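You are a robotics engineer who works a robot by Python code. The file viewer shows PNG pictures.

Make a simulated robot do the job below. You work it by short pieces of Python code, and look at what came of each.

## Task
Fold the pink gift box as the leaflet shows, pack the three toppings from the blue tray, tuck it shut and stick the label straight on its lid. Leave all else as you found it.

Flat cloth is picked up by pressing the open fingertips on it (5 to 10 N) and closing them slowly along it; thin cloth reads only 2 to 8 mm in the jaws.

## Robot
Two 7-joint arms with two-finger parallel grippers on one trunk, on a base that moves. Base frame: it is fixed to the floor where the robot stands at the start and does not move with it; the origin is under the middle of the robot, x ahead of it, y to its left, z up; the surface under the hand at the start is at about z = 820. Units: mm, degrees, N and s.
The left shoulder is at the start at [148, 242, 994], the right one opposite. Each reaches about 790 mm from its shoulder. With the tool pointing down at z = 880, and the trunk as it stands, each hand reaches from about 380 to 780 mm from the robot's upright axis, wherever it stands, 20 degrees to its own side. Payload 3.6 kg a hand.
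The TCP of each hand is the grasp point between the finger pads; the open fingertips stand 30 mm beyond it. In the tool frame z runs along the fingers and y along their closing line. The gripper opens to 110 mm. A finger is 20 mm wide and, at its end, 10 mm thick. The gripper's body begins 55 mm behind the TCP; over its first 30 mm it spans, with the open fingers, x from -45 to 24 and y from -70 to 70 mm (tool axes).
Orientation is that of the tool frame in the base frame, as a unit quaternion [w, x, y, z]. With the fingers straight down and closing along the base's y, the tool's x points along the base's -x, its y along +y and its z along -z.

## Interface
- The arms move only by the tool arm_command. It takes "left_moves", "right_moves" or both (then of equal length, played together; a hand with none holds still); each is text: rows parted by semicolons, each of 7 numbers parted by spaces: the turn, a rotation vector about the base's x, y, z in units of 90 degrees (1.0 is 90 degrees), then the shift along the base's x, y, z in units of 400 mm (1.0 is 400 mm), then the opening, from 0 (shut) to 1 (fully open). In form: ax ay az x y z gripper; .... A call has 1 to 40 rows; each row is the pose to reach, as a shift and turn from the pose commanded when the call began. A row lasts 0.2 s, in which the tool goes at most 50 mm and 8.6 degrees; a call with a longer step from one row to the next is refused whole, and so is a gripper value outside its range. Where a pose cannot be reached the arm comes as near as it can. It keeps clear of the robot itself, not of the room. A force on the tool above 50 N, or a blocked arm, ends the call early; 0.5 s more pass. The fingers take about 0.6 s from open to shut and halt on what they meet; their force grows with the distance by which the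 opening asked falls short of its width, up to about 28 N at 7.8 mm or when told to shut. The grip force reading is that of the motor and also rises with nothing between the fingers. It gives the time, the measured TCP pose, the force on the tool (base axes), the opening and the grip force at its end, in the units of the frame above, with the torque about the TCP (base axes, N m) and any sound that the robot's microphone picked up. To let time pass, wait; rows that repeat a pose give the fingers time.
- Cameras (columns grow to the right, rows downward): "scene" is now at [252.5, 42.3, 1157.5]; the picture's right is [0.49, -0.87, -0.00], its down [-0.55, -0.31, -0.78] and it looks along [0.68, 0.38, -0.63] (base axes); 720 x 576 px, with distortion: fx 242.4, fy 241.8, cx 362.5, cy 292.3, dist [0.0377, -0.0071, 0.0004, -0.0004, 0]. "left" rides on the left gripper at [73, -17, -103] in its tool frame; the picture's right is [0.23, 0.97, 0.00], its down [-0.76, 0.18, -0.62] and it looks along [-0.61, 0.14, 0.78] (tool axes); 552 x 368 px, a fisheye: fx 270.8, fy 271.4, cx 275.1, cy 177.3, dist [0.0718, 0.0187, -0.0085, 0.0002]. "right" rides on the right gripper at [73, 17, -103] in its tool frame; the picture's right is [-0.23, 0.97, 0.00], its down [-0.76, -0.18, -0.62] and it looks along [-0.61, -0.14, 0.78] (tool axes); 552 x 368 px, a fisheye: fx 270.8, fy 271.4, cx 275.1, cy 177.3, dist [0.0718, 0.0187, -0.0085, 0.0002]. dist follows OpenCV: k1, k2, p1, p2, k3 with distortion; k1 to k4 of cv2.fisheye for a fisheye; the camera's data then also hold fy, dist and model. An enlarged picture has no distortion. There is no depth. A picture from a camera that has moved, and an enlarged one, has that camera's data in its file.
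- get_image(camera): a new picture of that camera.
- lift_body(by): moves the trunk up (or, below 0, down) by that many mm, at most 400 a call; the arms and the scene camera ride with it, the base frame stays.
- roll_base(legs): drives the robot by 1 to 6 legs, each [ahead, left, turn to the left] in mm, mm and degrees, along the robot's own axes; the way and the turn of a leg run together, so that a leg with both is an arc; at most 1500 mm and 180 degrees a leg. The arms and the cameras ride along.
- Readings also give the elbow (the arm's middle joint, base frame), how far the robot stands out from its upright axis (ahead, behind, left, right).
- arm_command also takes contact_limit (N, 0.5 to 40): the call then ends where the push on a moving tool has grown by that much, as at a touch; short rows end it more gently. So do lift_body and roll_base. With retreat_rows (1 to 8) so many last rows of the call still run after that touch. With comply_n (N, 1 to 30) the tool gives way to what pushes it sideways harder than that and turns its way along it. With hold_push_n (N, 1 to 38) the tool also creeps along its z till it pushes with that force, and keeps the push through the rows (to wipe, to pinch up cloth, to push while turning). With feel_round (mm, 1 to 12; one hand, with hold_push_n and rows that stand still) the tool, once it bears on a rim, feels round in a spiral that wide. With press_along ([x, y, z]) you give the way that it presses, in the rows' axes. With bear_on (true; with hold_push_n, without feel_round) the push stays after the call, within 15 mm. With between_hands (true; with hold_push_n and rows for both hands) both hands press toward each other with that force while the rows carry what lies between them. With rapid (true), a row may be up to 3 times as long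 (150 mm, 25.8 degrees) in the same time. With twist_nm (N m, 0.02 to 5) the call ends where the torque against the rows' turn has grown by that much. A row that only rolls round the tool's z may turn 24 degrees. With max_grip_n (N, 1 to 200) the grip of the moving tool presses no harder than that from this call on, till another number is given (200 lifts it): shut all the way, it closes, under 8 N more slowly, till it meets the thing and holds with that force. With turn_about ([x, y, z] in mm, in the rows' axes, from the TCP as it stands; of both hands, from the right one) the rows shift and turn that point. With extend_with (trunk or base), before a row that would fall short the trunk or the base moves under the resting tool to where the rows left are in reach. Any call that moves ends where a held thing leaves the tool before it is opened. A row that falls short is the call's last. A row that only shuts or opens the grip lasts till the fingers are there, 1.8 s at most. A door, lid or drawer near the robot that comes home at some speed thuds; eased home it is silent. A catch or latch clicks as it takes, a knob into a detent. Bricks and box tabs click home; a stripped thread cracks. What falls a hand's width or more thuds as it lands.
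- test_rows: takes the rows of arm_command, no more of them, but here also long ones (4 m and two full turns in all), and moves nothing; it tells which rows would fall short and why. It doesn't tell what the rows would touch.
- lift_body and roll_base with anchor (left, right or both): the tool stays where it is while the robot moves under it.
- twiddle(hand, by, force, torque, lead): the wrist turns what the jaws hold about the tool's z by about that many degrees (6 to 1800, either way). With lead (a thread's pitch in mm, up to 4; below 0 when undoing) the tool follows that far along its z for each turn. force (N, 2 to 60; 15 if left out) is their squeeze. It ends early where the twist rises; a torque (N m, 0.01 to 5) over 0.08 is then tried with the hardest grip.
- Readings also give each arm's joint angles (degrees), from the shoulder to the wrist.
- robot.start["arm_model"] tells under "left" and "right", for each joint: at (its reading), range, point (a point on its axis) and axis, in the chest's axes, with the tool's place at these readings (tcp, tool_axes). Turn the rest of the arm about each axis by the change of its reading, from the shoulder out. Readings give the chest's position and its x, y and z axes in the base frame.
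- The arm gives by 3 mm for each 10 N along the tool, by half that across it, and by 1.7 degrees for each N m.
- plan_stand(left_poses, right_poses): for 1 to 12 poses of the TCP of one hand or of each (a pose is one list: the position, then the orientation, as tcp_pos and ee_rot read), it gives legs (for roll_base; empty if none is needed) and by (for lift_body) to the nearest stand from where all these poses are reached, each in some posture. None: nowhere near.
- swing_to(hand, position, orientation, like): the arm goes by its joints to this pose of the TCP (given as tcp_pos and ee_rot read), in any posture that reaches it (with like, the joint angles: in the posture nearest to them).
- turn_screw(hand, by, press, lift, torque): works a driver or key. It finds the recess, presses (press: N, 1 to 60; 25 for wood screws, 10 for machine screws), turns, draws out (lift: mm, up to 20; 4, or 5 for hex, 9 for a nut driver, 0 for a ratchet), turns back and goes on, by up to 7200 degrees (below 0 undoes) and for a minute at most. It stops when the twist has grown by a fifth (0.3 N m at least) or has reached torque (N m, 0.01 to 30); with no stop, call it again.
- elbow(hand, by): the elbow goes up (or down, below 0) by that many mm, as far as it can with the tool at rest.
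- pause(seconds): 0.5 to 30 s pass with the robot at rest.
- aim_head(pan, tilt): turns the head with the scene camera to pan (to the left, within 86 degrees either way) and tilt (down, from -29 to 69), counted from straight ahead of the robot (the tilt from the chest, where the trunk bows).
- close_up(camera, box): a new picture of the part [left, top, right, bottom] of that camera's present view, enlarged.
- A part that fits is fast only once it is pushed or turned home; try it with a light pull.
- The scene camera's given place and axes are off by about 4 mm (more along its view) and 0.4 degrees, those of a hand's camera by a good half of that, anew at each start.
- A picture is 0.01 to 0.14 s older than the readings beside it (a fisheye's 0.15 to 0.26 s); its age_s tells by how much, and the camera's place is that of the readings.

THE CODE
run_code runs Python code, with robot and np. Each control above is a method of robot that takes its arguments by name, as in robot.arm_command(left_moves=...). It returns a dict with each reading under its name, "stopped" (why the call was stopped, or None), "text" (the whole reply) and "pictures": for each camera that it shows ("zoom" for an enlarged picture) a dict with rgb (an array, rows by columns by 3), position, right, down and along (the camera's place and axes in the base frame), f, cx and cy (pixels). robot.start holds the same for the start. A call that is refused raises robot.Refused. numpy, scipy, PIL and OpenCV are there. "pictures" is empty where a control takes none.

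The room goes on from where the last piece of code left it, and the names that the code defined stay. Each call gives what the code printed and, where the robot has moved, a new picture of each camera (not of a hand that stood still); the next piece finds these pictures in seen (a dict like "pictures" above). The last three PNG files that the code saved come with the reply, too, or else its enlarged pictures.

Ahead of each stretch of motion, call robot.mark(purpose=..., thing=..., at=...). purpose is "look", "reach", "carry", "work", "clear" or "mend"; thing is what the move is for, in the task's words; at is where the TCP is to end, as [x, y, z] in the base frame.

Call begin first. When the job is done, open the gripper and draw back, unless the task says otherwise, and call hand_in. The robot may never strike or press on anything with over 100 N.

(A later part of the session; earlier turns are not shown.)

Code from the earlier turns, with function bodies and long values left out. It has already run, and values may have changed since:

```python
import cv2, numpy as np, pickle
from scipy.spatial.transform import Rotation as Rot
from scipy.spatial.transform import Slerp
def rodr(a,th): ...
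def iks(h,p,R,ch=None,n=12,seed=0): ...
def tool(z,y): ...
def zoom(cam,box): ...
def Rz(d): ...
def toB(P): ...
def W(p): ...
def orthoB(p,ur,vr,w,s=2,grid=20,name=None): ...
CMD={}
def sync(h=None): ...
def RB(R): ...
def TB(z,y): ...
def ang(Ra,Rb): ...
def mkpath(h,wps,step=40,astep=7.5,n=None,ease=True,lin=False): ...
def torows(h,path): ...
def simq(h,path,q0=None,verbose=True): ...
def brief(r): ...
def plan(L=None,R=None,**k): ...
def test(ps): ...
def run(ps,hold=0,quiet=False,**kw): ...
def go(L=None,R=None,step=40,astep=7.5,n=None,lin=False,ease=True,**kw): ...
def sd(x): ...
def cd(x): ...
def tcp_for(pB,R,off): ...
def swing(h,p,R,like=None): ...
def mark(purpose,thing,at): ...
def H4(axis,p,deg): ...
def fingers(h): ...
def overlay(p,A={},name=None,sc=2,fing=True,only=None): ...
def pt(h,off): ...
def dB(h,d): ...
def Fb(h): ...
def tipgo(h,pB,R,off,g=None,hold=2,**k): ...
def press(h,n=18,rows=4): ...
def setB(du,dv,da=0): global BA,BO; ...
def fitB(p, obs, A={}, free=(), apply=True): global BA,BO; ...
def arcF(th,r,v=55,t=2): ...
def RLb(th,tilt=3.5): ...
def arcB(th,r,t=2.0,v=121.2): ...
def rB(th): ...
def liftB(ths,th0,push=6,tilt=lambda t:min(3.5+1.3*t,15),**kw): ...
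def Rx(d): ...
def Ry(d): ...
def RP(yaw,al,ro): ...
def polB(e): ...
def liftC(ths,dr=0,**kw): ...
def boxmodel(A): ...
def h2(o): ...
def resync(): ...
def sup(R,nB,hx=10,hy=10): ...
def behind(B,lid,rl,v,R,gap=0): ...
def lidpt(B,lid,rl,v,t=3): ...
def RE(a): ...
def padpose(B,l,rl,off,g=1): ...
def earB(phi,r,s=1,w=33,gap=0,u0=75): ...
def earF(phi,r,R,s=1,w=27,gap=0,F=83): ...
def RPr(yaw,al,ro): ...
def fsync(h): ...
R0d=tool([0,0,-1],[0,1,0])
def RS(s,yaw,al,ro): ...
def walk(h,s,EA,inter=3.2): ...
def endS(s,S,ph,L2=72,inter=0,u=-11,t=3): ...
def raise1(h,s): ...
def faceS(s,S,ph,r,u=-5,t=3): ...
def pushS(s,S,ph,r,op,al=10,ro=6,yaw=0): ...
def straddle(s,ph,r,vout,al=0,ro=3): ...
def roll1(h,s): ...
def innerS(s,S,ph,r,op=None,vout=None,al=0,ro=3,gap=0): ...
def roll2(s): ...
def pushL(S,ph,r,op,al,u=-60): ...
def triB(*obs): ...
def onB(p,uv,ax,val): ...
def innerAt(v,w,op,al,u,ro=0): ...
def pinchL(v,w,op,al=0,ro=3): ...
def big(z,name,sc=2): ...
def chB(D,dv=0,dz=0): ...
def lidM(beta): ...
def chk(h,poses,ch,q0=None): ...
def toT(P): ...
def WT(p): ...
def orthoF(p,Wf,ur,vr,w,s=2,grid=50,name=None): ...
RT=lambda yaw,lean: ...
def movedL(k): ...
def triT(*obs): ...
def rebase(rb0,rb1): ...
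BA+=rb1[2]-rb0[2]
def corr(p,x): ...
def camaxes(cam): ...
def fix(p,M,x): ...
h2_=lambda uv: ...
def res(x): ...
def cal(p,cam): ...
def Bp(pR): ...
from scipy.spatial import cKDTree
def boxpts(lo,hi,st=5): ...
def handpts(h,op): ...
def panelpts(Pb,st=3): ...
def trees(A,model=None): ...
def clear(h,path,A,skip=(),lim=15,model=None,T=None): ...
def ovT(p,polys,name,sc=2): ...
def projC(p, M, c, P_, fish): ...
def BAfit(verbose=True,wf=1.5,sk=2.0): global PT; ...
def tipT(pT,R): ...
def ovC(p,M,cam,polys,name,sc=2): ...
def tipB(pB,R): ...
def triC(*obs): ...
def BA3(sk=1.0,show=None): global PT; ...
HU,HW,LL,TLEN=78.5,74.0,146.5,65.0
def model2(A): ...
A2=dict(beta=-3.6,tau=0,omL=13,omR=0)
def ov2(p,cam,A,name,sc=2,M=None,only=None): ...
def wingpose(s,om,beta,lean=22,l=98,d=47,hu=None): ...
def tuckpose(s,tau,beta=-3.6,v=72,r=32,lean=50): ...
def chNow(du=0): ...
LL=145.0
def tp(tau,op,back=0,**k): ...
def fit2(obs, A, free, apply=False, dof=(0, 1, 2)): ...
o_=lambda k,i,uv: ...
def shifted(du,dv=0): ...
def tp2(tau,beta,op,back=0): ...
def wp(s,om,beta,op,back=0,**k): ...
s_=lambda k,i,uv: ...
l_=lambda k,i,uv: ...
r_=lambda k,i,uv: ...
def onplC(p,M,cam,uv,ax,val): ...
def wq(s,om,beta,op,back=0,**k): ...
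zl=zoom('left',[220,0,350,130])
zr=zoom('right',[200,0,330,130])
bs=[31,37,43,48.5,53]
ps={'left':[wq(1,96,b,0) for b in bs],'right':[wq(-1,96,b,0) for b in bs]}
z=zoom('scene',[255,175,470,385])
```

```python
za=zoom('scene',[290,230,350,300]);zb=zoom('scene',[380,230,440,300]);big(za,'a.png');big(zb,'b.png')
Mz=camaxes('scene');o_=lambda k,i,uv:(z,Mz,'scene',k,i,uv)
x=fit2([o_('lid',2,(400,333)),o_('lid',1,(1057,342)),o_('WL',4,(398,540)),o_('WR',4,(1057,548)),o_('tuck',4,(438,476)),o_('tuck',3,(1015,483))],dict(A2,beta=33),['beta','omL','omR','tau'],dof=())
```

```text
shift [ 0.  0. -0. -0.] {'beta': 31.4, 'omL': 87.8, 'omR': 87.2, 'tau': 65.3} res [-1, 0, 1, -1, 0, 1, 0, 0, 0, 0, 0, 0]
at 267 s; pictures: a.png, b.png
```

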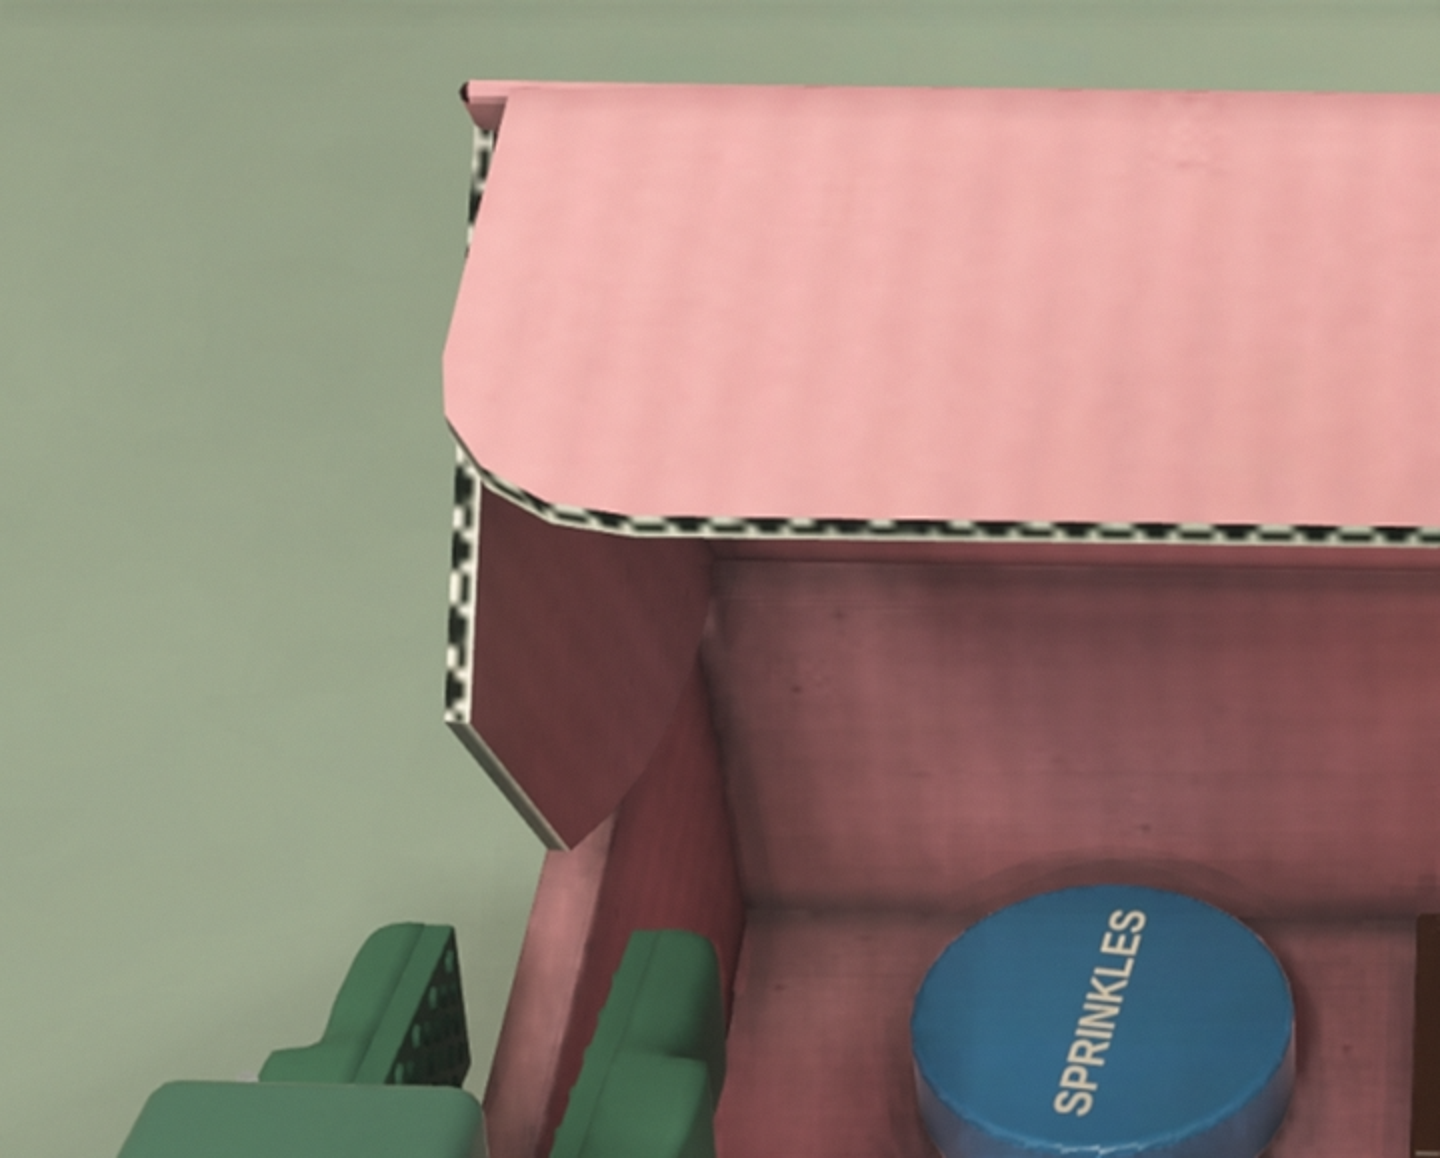

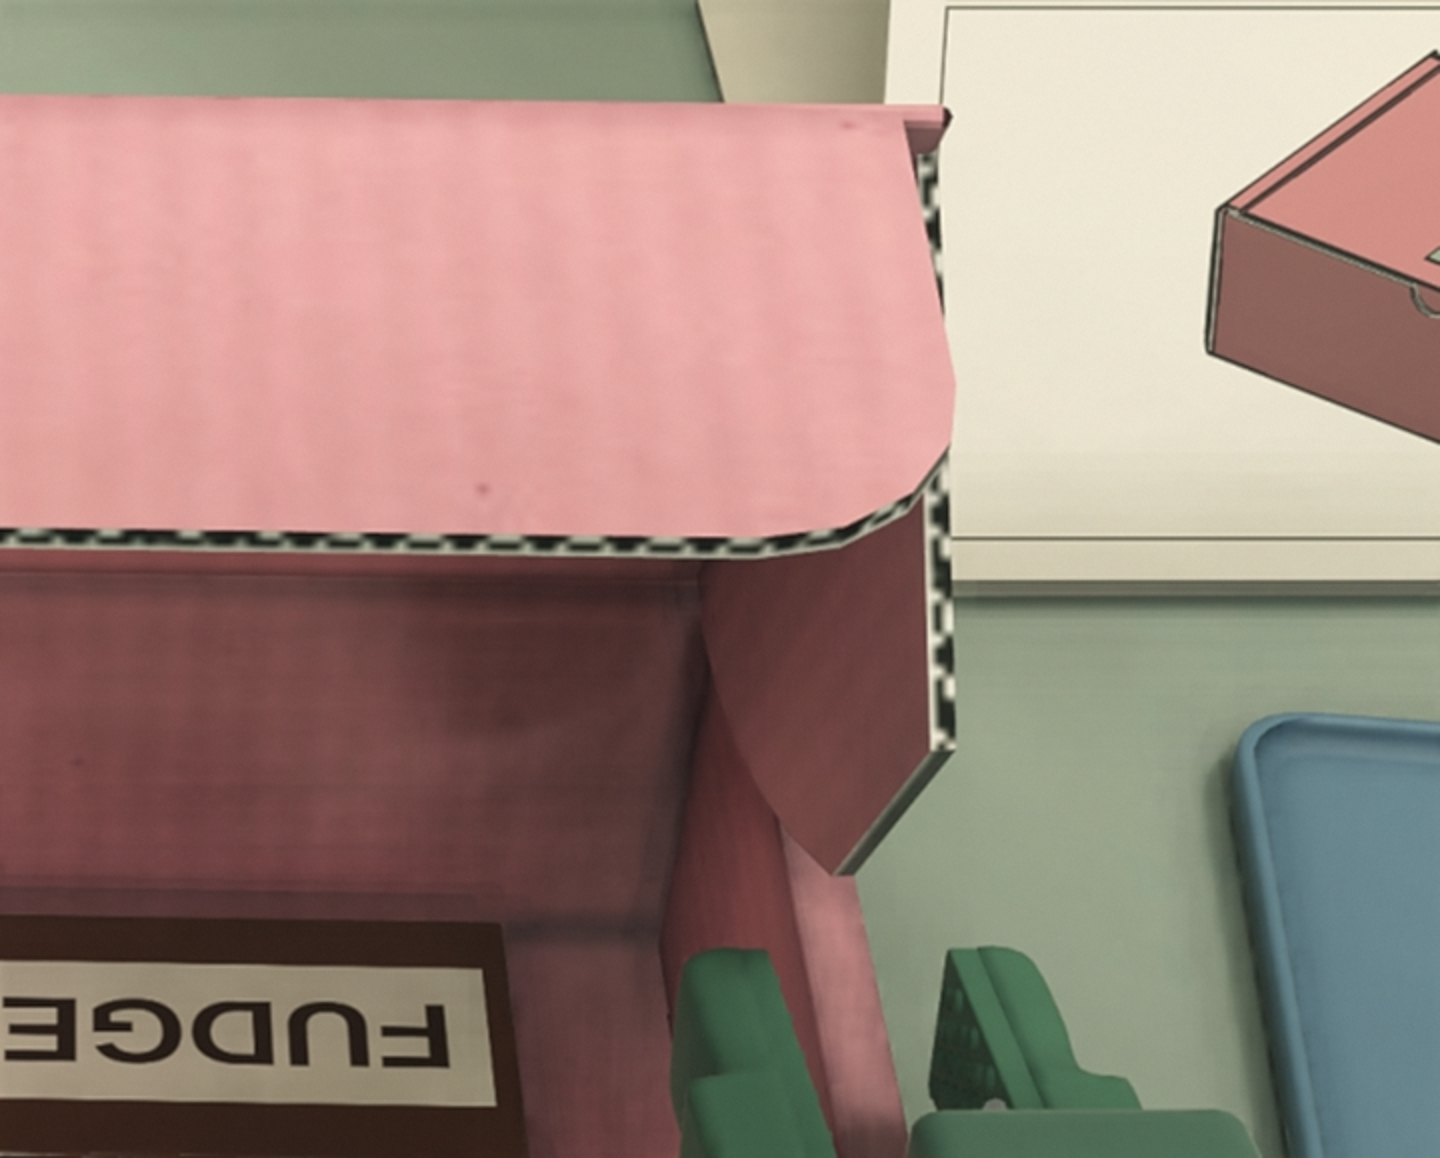

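```python
setB(5.5,0,0)
A2.update(beta=32.5,tau=65.5,omL=88,omR=88,HU=75.5)
def straddle(beta,tau,op=62,r=48,v=38,lmin=6,gapf=0,hu=None,lam=None):
    hu=A2['HU'] if hu is None else hu
    el,ed=lidM(beta);C=np.array([hu,v,HW])+LL*el;et=el*cd(tau)+ed*sd(tau);nt=el*sd(tau)-ed*cd(tau)
    Pf=C+r*et+(1.3+gapf)*nt
    # rear tip lies on the lid's outer face: (Pf+op*(cos,0,sin)-C).(-ed)=1.3
    if lam is None:
        sn=(1.3+gapf+(Pf-C)@ed)/op;lam=max(lmin,np.degrees(np.arcsin(np.clip(sn,-1,1)))+beta-90)
    y=-np.array([cd(lam),0,sd(lam)]);zt=np.array([sd(lam),0,-cd(lam)]);R=np.c_[np.cross(y,zt),y,zt]
    tip=Pf-y*op/2
    q=-((Pf-y*op)-C)@el
    return (W(tip-30*zt),RB(R),op/110),lam,q
seqS3=[(32.5,65.5),(39,70),(45,76),(50,87),(53,96),(56,102),(60,105),(65,105),(70,105)]
for b,t in seqS3:
    P_,lam,q=straddle(b,t);el,ed=lidM(b);et=el*cd(t)+ed*sd(t)
    print(b,t,'lam %.1f q %.1f'%(lam,q),toB(P_[0]),'tuck tip',(np.array([75.5,0,HW])+LL*el+65*et).round(1),'front tip',toB(P_[0]+P_[1]@[0,31,30]),'rear',toB(P_[0]+P_[1]@[0,-31,30]))
print(straddle(50,87)[0][1].T@Rz(BA))
```

```text
BO [649.5 180.8 820. ] BA -8.71
32.5 65.5 lam 6.0 q 6.6 [-22.4  38.  224. ] tuck tip [-66.8   0.  187.2] front tip [-50.1  38.  190.9] rear [ 11.5  38.  197.4]
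39 70 lam 6.0 q 16.1 [-33.9  38.  205.4] tuck tip [-77.2   0.  165.5] front tip [-61.6  38.  172.3] rear [  0.1  38.  178.8]
45 76 lam 6.0 q 26.1 [-41.1  38.  186. ] tuck tip [-82.7   0.  143.1] front tip [-68.8  38.  152.9] rear [ -7.2  38.  159.4]
50 87 lam 12.5 q 34.0 [-45.5  38.  169. ] tuck tip [-79.9   0.  119.7] front tip [-69.3  38.  133. ] rear [ -8.7  38.  146.4]
53 96 lam 15.5 q 41.5 [-44.3  38.  158. ] tuck tip [-73.8   0.  105.5] front tip [-66.1  38.  120.8] rear [ -6.4  38.  137.3]
56 102 lam 17.5 q 47.3 [-43.4  38.  149. ] tuck tip [-69.1   0.   94.8] front tip [-63.9  38.  111.1] rear [ -4.8  38.  129.7]
60 105 lam 20.7 q 50.4 [-45.4  38.  139.5] tuck tip [-66.9   0.   83.7] front tip [-63.8  38.  100.5] rear [ -5.8  38.  122.4]
65 105 lam 25.7 q 50.4 [-50.6  38.  128.7] tuck tip [-67.2   0.   71.3] front tip [-65.5  38.   88.2] rear [ -9.7  38.  115.2]
70 105 lam 30.7 q 50.4 [-54.9  38.  117.5] tuck tip [-66.4   0.   58.8] front tip [-66.2  38.   75.9] rear [-12.9  38.  107.6]
[[-0.  -1.   0. ]
 [-1.  -0.  -0.2]
 [ 0.2  0.  -1. ]]
at 267 s; pictures: none, as the robot has not moved
```

```python
def stopL(u,v=58,w=48,lean=55,yaw=0):
    R=RB(Rz(yaw)@Rx(-lean)@Rz(-90)@R0d);return (W([u,v,w])-30*R[:,2],R,0)
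print(toB(stopL(95)[0]),(Rz(-BA)@stopL(95)[1]).round(2))
RL0=CMD['left'][1];RR0=CMD['right'][1]
sl=lambda a,b,k:Slerp([0,1],Rot.from_matrix([a,b]))(k).as_matrix()
S0L=stopL(99);S0R=straddle(32.5,65.5)[0]
wl=[(W([-70,135,112]),sl(RL0,S0L[1],0.08),0.15),(W([-20,195,112]),sl(RL0,S0L[1],0.45),0.08),(W([85,185,100]),sl(RL0,S0L[1],0.85),0),(W([108,120,78]),S0L[1],0),S0L]
wr=[(W([-80,-135,112]),sl(RR0,S0R[1],0.06),0.2),(W([-100,-150,190]),sl(RR0,S0R[1],0.4),0.35),(W([-60,-70,265]),sl(RR0,S0R[1],0.8),0.5),(S0R[0]+[0,0,22],S0R[1],62/110)]
ps=plan(L=wl,R=wr,step=42)
Tx=trees(A2,model2)
clear('left',ps['left'],A2,T=Tx,lim=22);clear('right',ps['right'],A2,T=Tx,lim=22);test(ps)
def handdist(pl,pr):
    a=np.vstack(list(handpts('left',pl[2]*110).values()))@pl[1].T+pl[0];b=np.vstack(list(handpts('right',pr[2]*110).values()))@pr[1].T+pr[0]
    return cKDTree(a).query(b)[0].min().round()
print([handdist(S0L,straddle(b,t)[0]) for b,t in seqS3[::2]])
simq('right',[straddle(b,t)[0] for b,t in seqS3],q0=simq('right',ps['right'],verbose=False))
```

```text
[95.  82.6 65.2] [[-0.   1.   0. ]
 [ 0.6  0.  -0.8]
 [-0.8 -0.  -0.6]]
left clearance {('f-', 'SL'): (6.1, 15), ('f-', 'IL'): (10.1, 15), ('f-', 'WL'): (7.1, 15), ('f-', 'B'): (6.4, 15), ('f-', 'lid'): (6.5, 15), ('palm', 'lid'): (1.0, 15), ('palm', 'WL'): (0.8, 15), ('palm', 'SL'): (21.3, 15)}
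right clearance {('f+', 'SR'): (16.7, 0), ('f+', 'IR'): (15.3, 0)}
left sim: err 0.0 minmargin 3 jump 21 [  99.   19. -106.   41.  -43.   76.   69.] elbow [-172.  314.  242.]
right sim: err 30.8 minmargin 0 jump 13 [ 122.   -0.  -86.   65.  141. -122.   19.] elbow [-174. -212.  373.]
16 rows: right hand would fall short: row 3, 4, 5, 6, 7, 8, 9 (row 3: joint 4 at its end (1 is at the shoulder); short by 13.0 mm and 5.0 degrees; another posture of the arm reaches the last pose; with extend_with the robot looks for a place from which the rows are in reach)
[np.float64(85.0), np.float64(66.0), np.float64(60.0), np.float64(60.0), np.float64(66.0)]
right sim: err 0.0 minmargin 24 jump 9 [ 110.    7.  -95.  101.   98. -106.   40.] elbow [-158. -250.  307.]
at 267 s; pictures: scene
```

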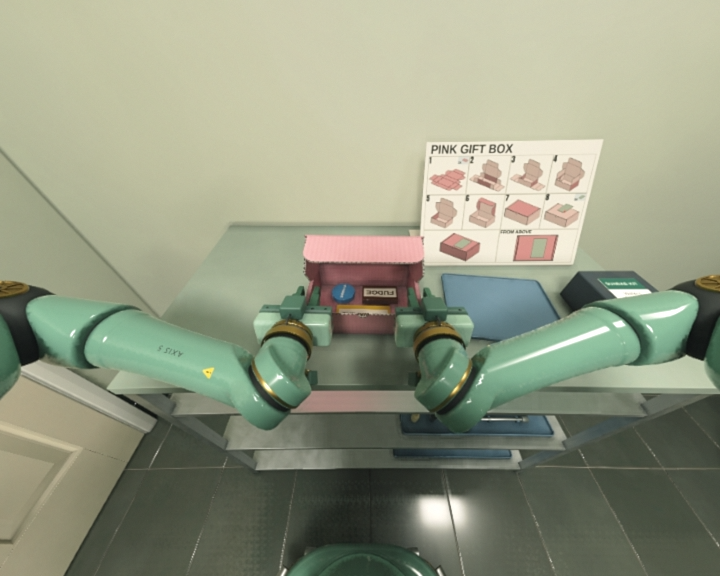

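```python
def handpts(h,op):
    o=op/2;s_=-1 if h=='left' else 1;out={}
    for n,s in(('f+',1),('f-',-1)):
        F=np.vstack([boxpts([-10,o,8],[10,o+10,30],3),boxpts([-10,o,-55],[10,o+16,8],4)]);F[:,1]*=s;out[n]=F
    out['palm']=np.vstack([boxpts([-25,-70,-80],[25,70,-55],6),boxpts([-29,-72,-120],[29,72,-80],8),boxpts([-46,-26,-105],[-25,26,-55],6)])
    th=np.linspace(0,2*np.pi,40);out['wrist']=np.array([[50*np.cos(t),50*np.sin(t),z] for t in th for z in range(-280,-115,10)])
    out['cam']=boxpts([62,s_*17-20,-135],[105,s_*17+20,-92],6)
    return out
LY=lambda s,yaw,lean,spin=0:RB(Rz(-s*yaw)@Ry(-lean)@Rz(-s*spin)@R0d)
S0L=stopL(99,v=66,w=47)
for mids in([(LY(1,8,72),LY(1,40,45),LY(1,80,45))],[(LY(1,8,70),LY(1,35,35),LY(1,78,38))]):
    m=mids[0]
    wl=[(W([-55,140,110]),m[0],0.15),(W([0,195,125]),m[1],0.08),(W([90,180,110]),m[2],0),(W([108,125,80]),S0L[1],0),S0L]
    wr=[(W([-55,-140,110]),LY(-1,4,72),0.2),(W([-15,-190,150]),LY(-1,25,42),0.3),(W([-10,-160,250]),LY(-1,55,14,10),0.45),(W([-20,-40,262]),sl(LY(-1,55,14,10),S0R[1],0.8),0.55),(S0R[0]+[0,0,22],S0R[1],62/110)]
    ps=plan(L=wl,R=wr,step=42)
    clear('left',ps['left'],A2,T=Tx,lim=22);clear('right',ps['right'],A2,T=Tx,lim=22);test(ps)
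```

```text
left clearance {('f+', 'SL'): (20.9, 0), ('f-', 'SL'): (6.1, 17), ('f-', 'IL'): (11.0, 17), ('f-', 'WL'): (8.4, 17), ('f-', 'B'): (7.4, 17), ('f-', 'lid'): (7.5, 17), ('palm', 'lid'): (15.4, 17), ('palm', 'WL'): (14.7, 17)}
right clearance {('f+', 'SR'): (16.1, 0), ('f+', 'IR'): (15.6, 0), ('f+', 'WR'): (7.0, 0)}
left sim: err 0.0 minmargin 6 jump 18 [ 79.  14. -42.  41. 126. -98. -47.] elbow [-186.  296.  166.]
right sim: err 0.0 minmargin 6 jump 15 [ 121.   -0.  -86.   65.  141. -123.   19.] elbow [-174. -212.  372.]
18 rows: every row is in reach
left clearance {('f+', 'SL'): (20.4, 0), ('f-', 'SL'): (6.1, 17), ('f-', 'IL'): (11.0, 17), ('f-', 'WL'): (8.4, 17), ('f-', 'B'): (7.4, 17), ('f-', 'lid'): (7.5, 17), ('palm', 'lid'): (15.4, 17), ('palm', 'WL'): (14.7, 17)}
right clearance {('f+', 'SR'): (16.1, 0), ('f+', 'IR'): (15.6, 0), ('f+', 'WR'): (7.0, 0)}
left sim: err 0.0 minmargin 6 jump 17 [ 79.  13. -40.  41. 125. -99. -47.] elbow [-186.  295.  165.]
right sim: err 0.0 minmargin 6 jump 15 [ 121.   -0.  -86.   65.  141. -123.   19.] elbow [-174. -212.  372.]
18 rows: every row is in reach
at 267 s; pictures: scene
```

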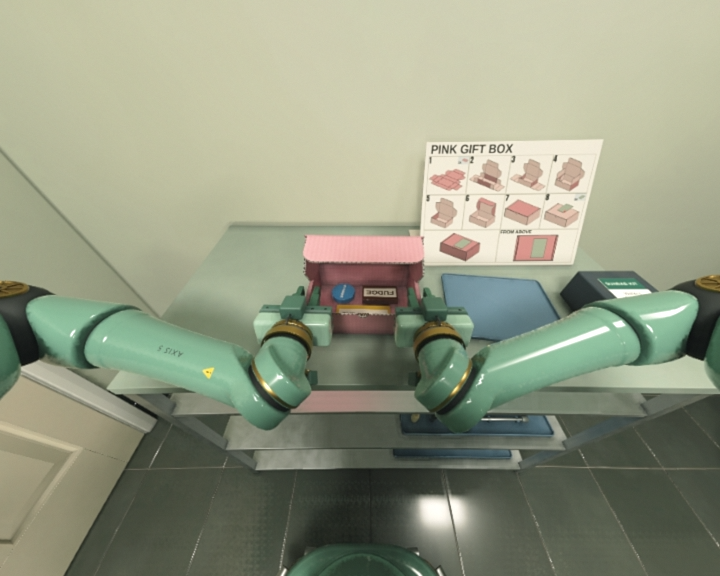

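```python
m=(LY(1,8,72),LY(1,40,45),LY(1,80,45))
wl=[(W([-64,142,106]),m[0],0.15),(W([0,195,122]),m[1],0.08),(W([90,180,110]),m[2],0),(W([108,125,80]),S0L[1],0),S0L]
wr=[(W([-64,-142,104]),LY(-1,4,73),0.18),(W([-15,-190,150]),LY(-1,25,42),0.3),(W([-10,-160,250]),LY(-1,55,14,10),0.45),(W([-20,-40,262]),sl(LY(-1,55,14,10),S0R[1],0.8),0.55),(S0R[0]+[0,0,22],S0R[1],62/110)]
ps=plan(L=wl,R=wr,step=42)
clear('left',ps['left'],A2,T=Tx,lim=18);clear('right',ps['right'],A2,T=Tx,lim=22);test(ps)
mark('reach','pink gift box (tuck flap, with a stop behind the box)',S0R[0])
r=run(ps,hold=1)
SH=zoom('scene',[255,175,470,385]);LH=zoom('left',[100,0,400,235]);RH=zoom('right',[120,0,440,240]);MSH,MLH,MRH=camaxes('scene'),camaxes('left'),camaxes('right')
ov2(SH,'scene',A2,'a.png',2);ov2(LH,'left',A2,'b.png',2);ov2(RH,'right',A2,'c.png',2)
```

```text
left clearance {('f-', 'SL'): (6.1, 17), ('f-', 'IL'): (11.0, 17), ('f-', 'WL'): (8.4, 17), ('f-', 'B'): (7.4, 17), ('f-', 'lid'): (7.5, 17), ('palm', 'lid'): (15.4, 17), ('palm', 'WL'): (14.7, 17)}
right clearance {('f+', 'SR'): (11.5, 0), ('f+', 'IR'): (12.6, 0), ('f+', 'WR'): (16.2, 0)}
left sim: err 0.0 minmargin 5 jump 18 [ 79.  14. -42.  41. 126. -98. -47.] elbow [-186.  296.  166.]
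right sim: err 0.0 minmargin 5 jump 15 [ 121.   -0.  -86.   65.  141. -123.   19.] elbow [-174. -212.  372.]
18 rows: every row is in reach
t 272.2 stopped: None
  left B [98.2 92.2 64.1] cmdB [99.  90.6 64.2] rotErr 0.4 F [ 0.  -0.3  0.7] T [ 33. -15.   0.] op 0.1 gf 21.8 q [87, 19, -69, 41, 147, -87, -55]
  right B [-22.5  38.  244.1] cmdB [-22.4  38.  246. ] rotErr 0.3 F [-0.4  0.4 -0.6] T [ 23. -17. -10.] op 62.2 gf 0.0 q [134, -1, -107, 66, 151, -103, 5]
  >> left joints allow a turn about the tool's z of: [120.0, -230.0]
  >> right joints allow a turn about the tool's z of: [180.0, -220.0]
at 272 s; pictures: scene, right, left, a.png, b.png, c.png
```

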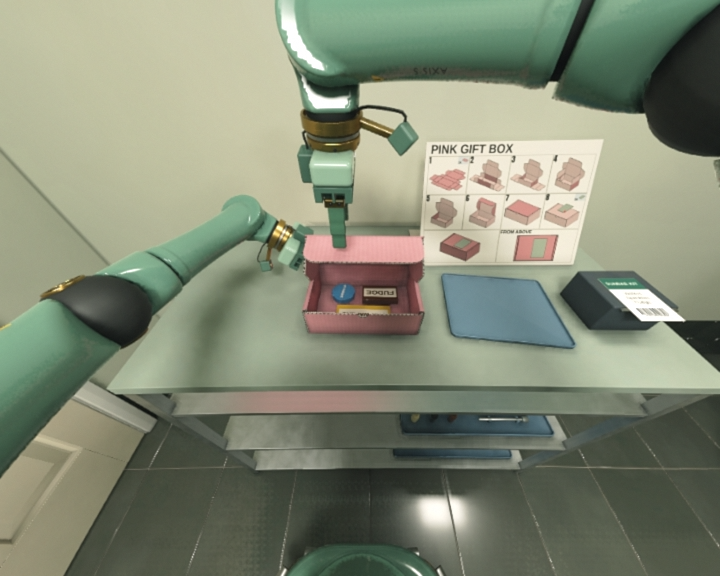

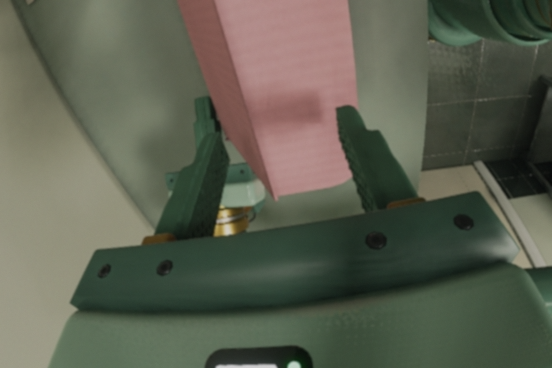

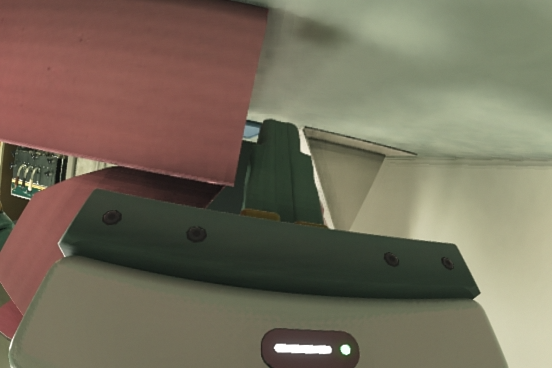

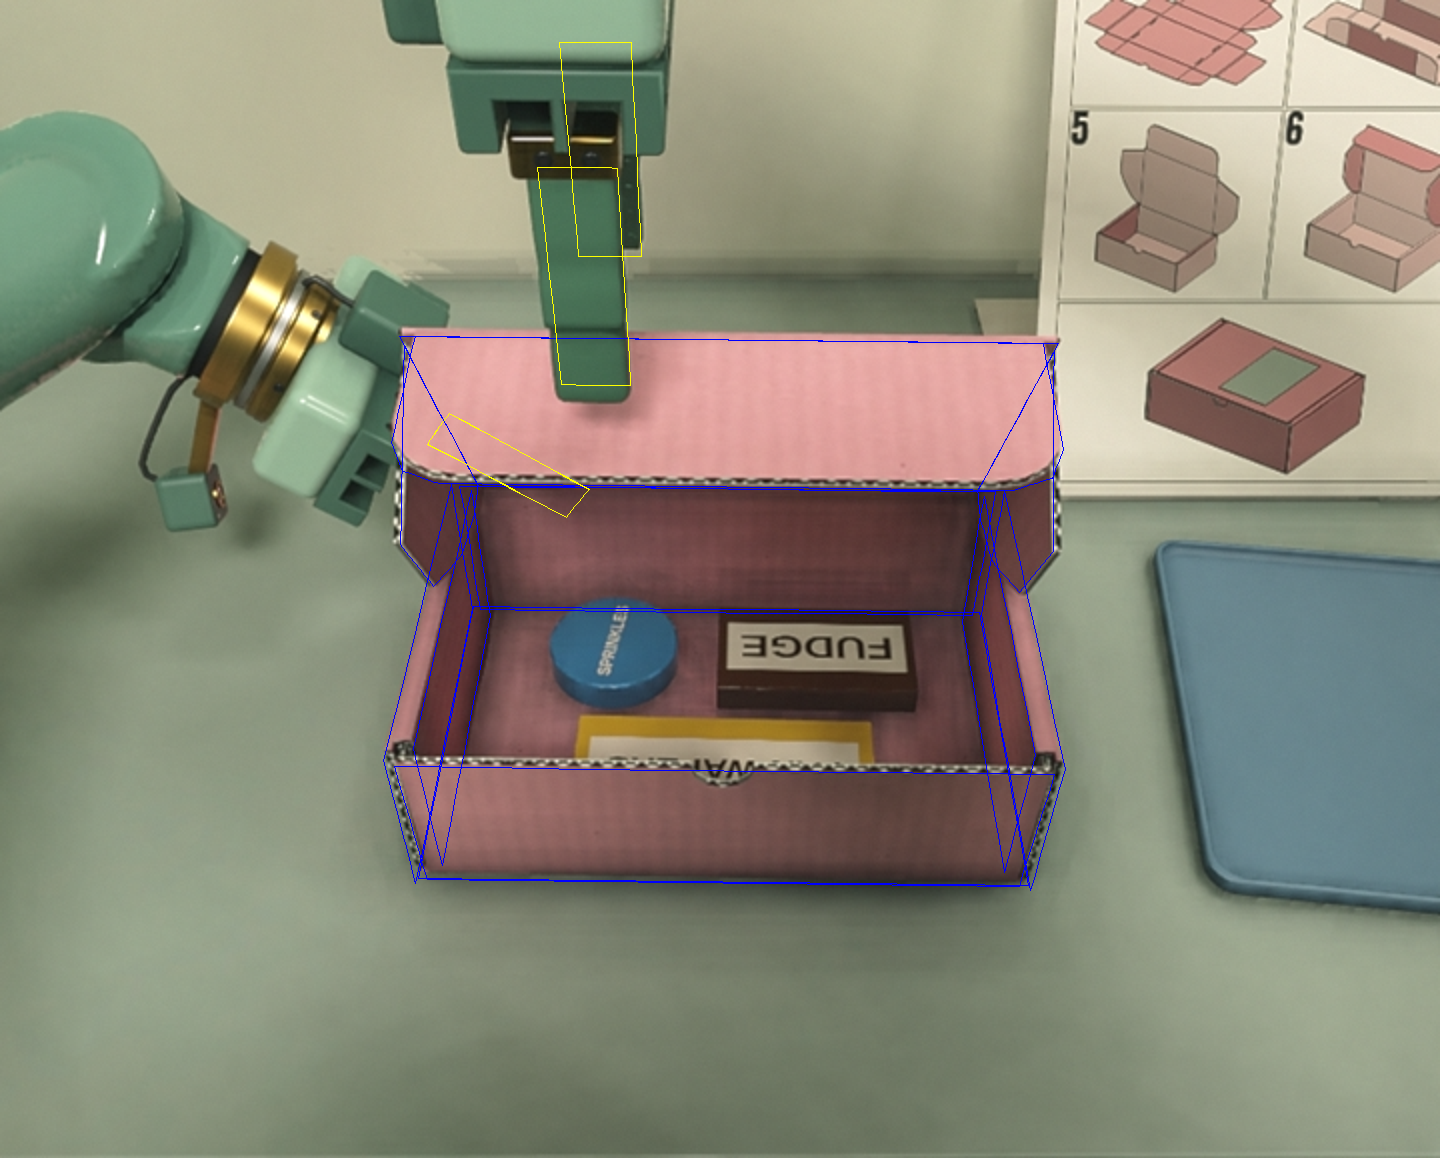

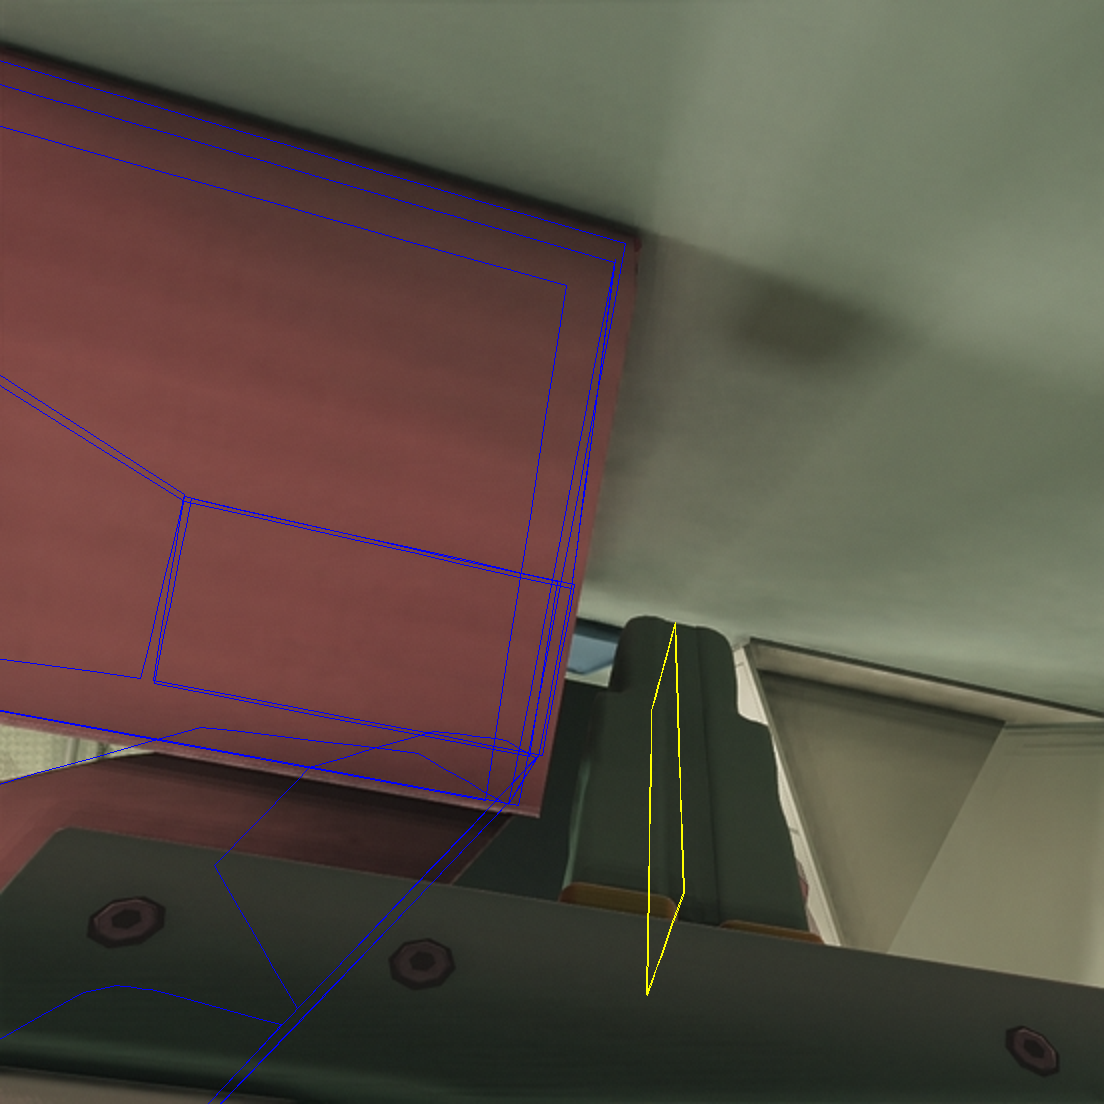

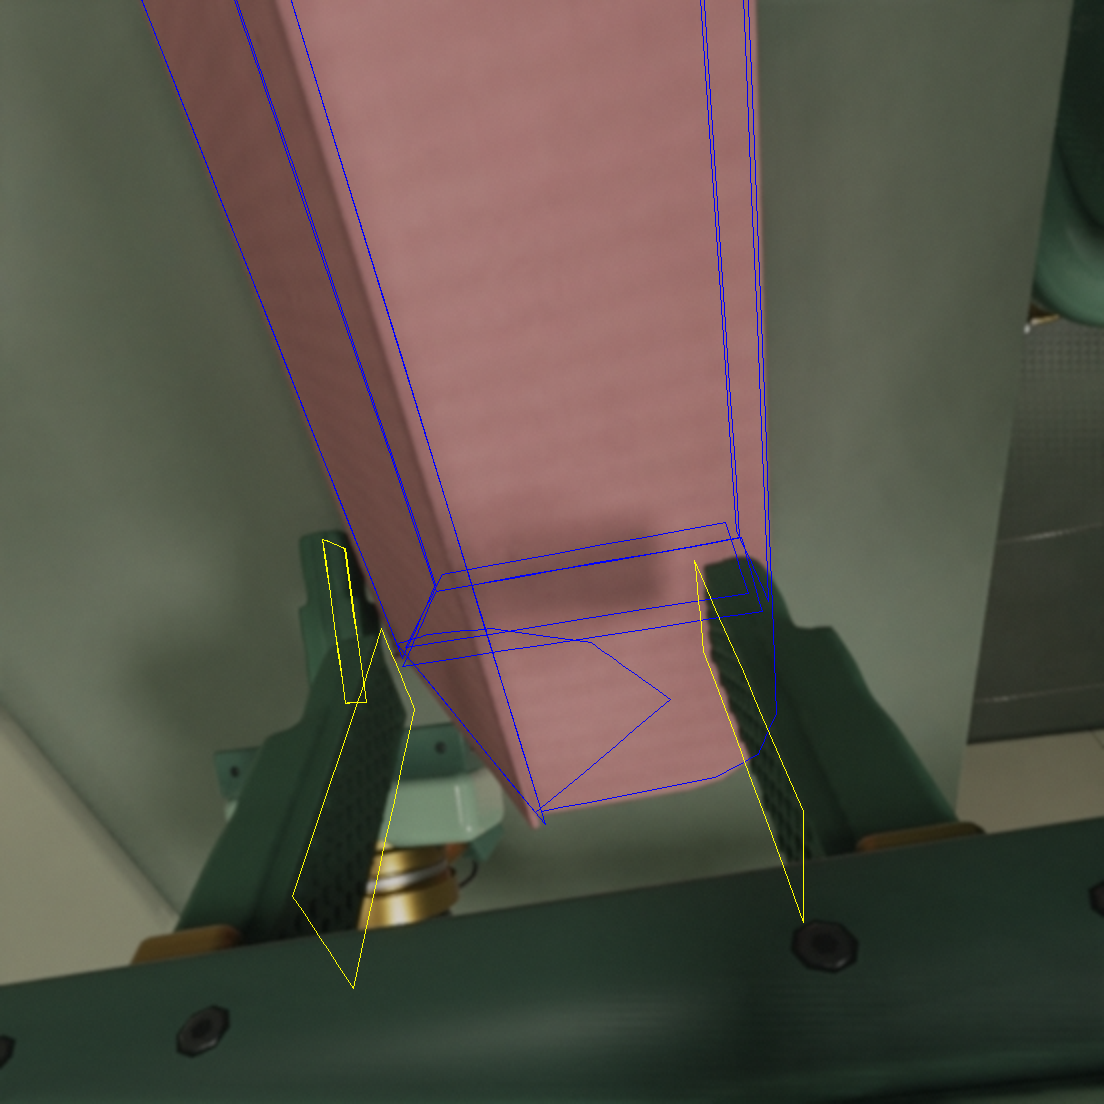

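```python
setB(1.5,0,0);A2.update(uf=-78.8,HU=76)
SL1=stopL(91.5,v=66,w=46)
seq=[(32.5,65.5),(37,68.5),(42,73),(46,79),(50,87),(53,95),(55.5,101)]
pathR=[straddle(32.5,65.5,gapf=8)[0]]+[straddle(b,t)[0] for b,t in seq]
pL0=CMD['left']
pathL=[(pL0[0]+(SL1[0]-pL0[0])*k,SL1[1],0) for k in [0.5]+[1]*(len(pathR)-1)]
ps={'left':pathL,'right':pathR};test(ps)
mark('work','pink gift box (fold the tuck flap in and lower the lid)',pathR[-1][0])
r=run(ps,hold=1)
A2.update(beta=55.5,tau=101)
SH=zoom('scene',[285,225,440,365]);RH=zoom('right',[120,0,440,240]);LH=zoom('left',[0,80,280,368]);MSH,MLH,MRH=camaxes('scene'),camaxes('left'),camaxes('right')
ov2(SH,'scene',A2,'a.png',2,only=['F','tuck','lid','SL','SR']);ov2(RH,'right',A2,'c.png',2,only=['F','tuck','lid']);ov2(LH,'left',A2,'b.png',2,only=['tuck','lid','SL','WL'])
```

```text
BO [651.  180.6 820. ] BA -8.71
left sim: err 0.0 minmargin 24 jump 8 [  76.   13.  -35.   45.  122. -101.  -44.] elbow [-193.  296.  152.]
right sim: err 0.0 minmargin 19 jump 8 [ 113.    6.  -91.   89.  116. -107.   27.] elbow [-162. -244.  326.]
8 rows: every row is in reach
t 274.6 stopped: None
  left B [91.4 91.2 63.2] cmdB [91.5 90.6 63.2] rotErr 0.4 F [ 2.2 -0.1  0.1] T [  5.  31. -30.] op 0.1 gf 22.4 q [84, 20, -62, 45, 141, -88, -52]
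  right B [-43.   38.5 150.8] cmdB [-43.1  38.  150.5] rotErr 0.2 F [-1.7  0.3  2.2] T [ -8. 120. -40.] op 62.2 gf 0.8 q [130, 2, -112, 89, 124, -82, 16]
  >> left joints allow a turn about the tool's z of: [130.0, -230.0]
  >> right joints allow a turn about the tool's z of: [190.0, -210.0]
at 275 s; pictures: scene, right, left, a.png, c.png, b.png
```

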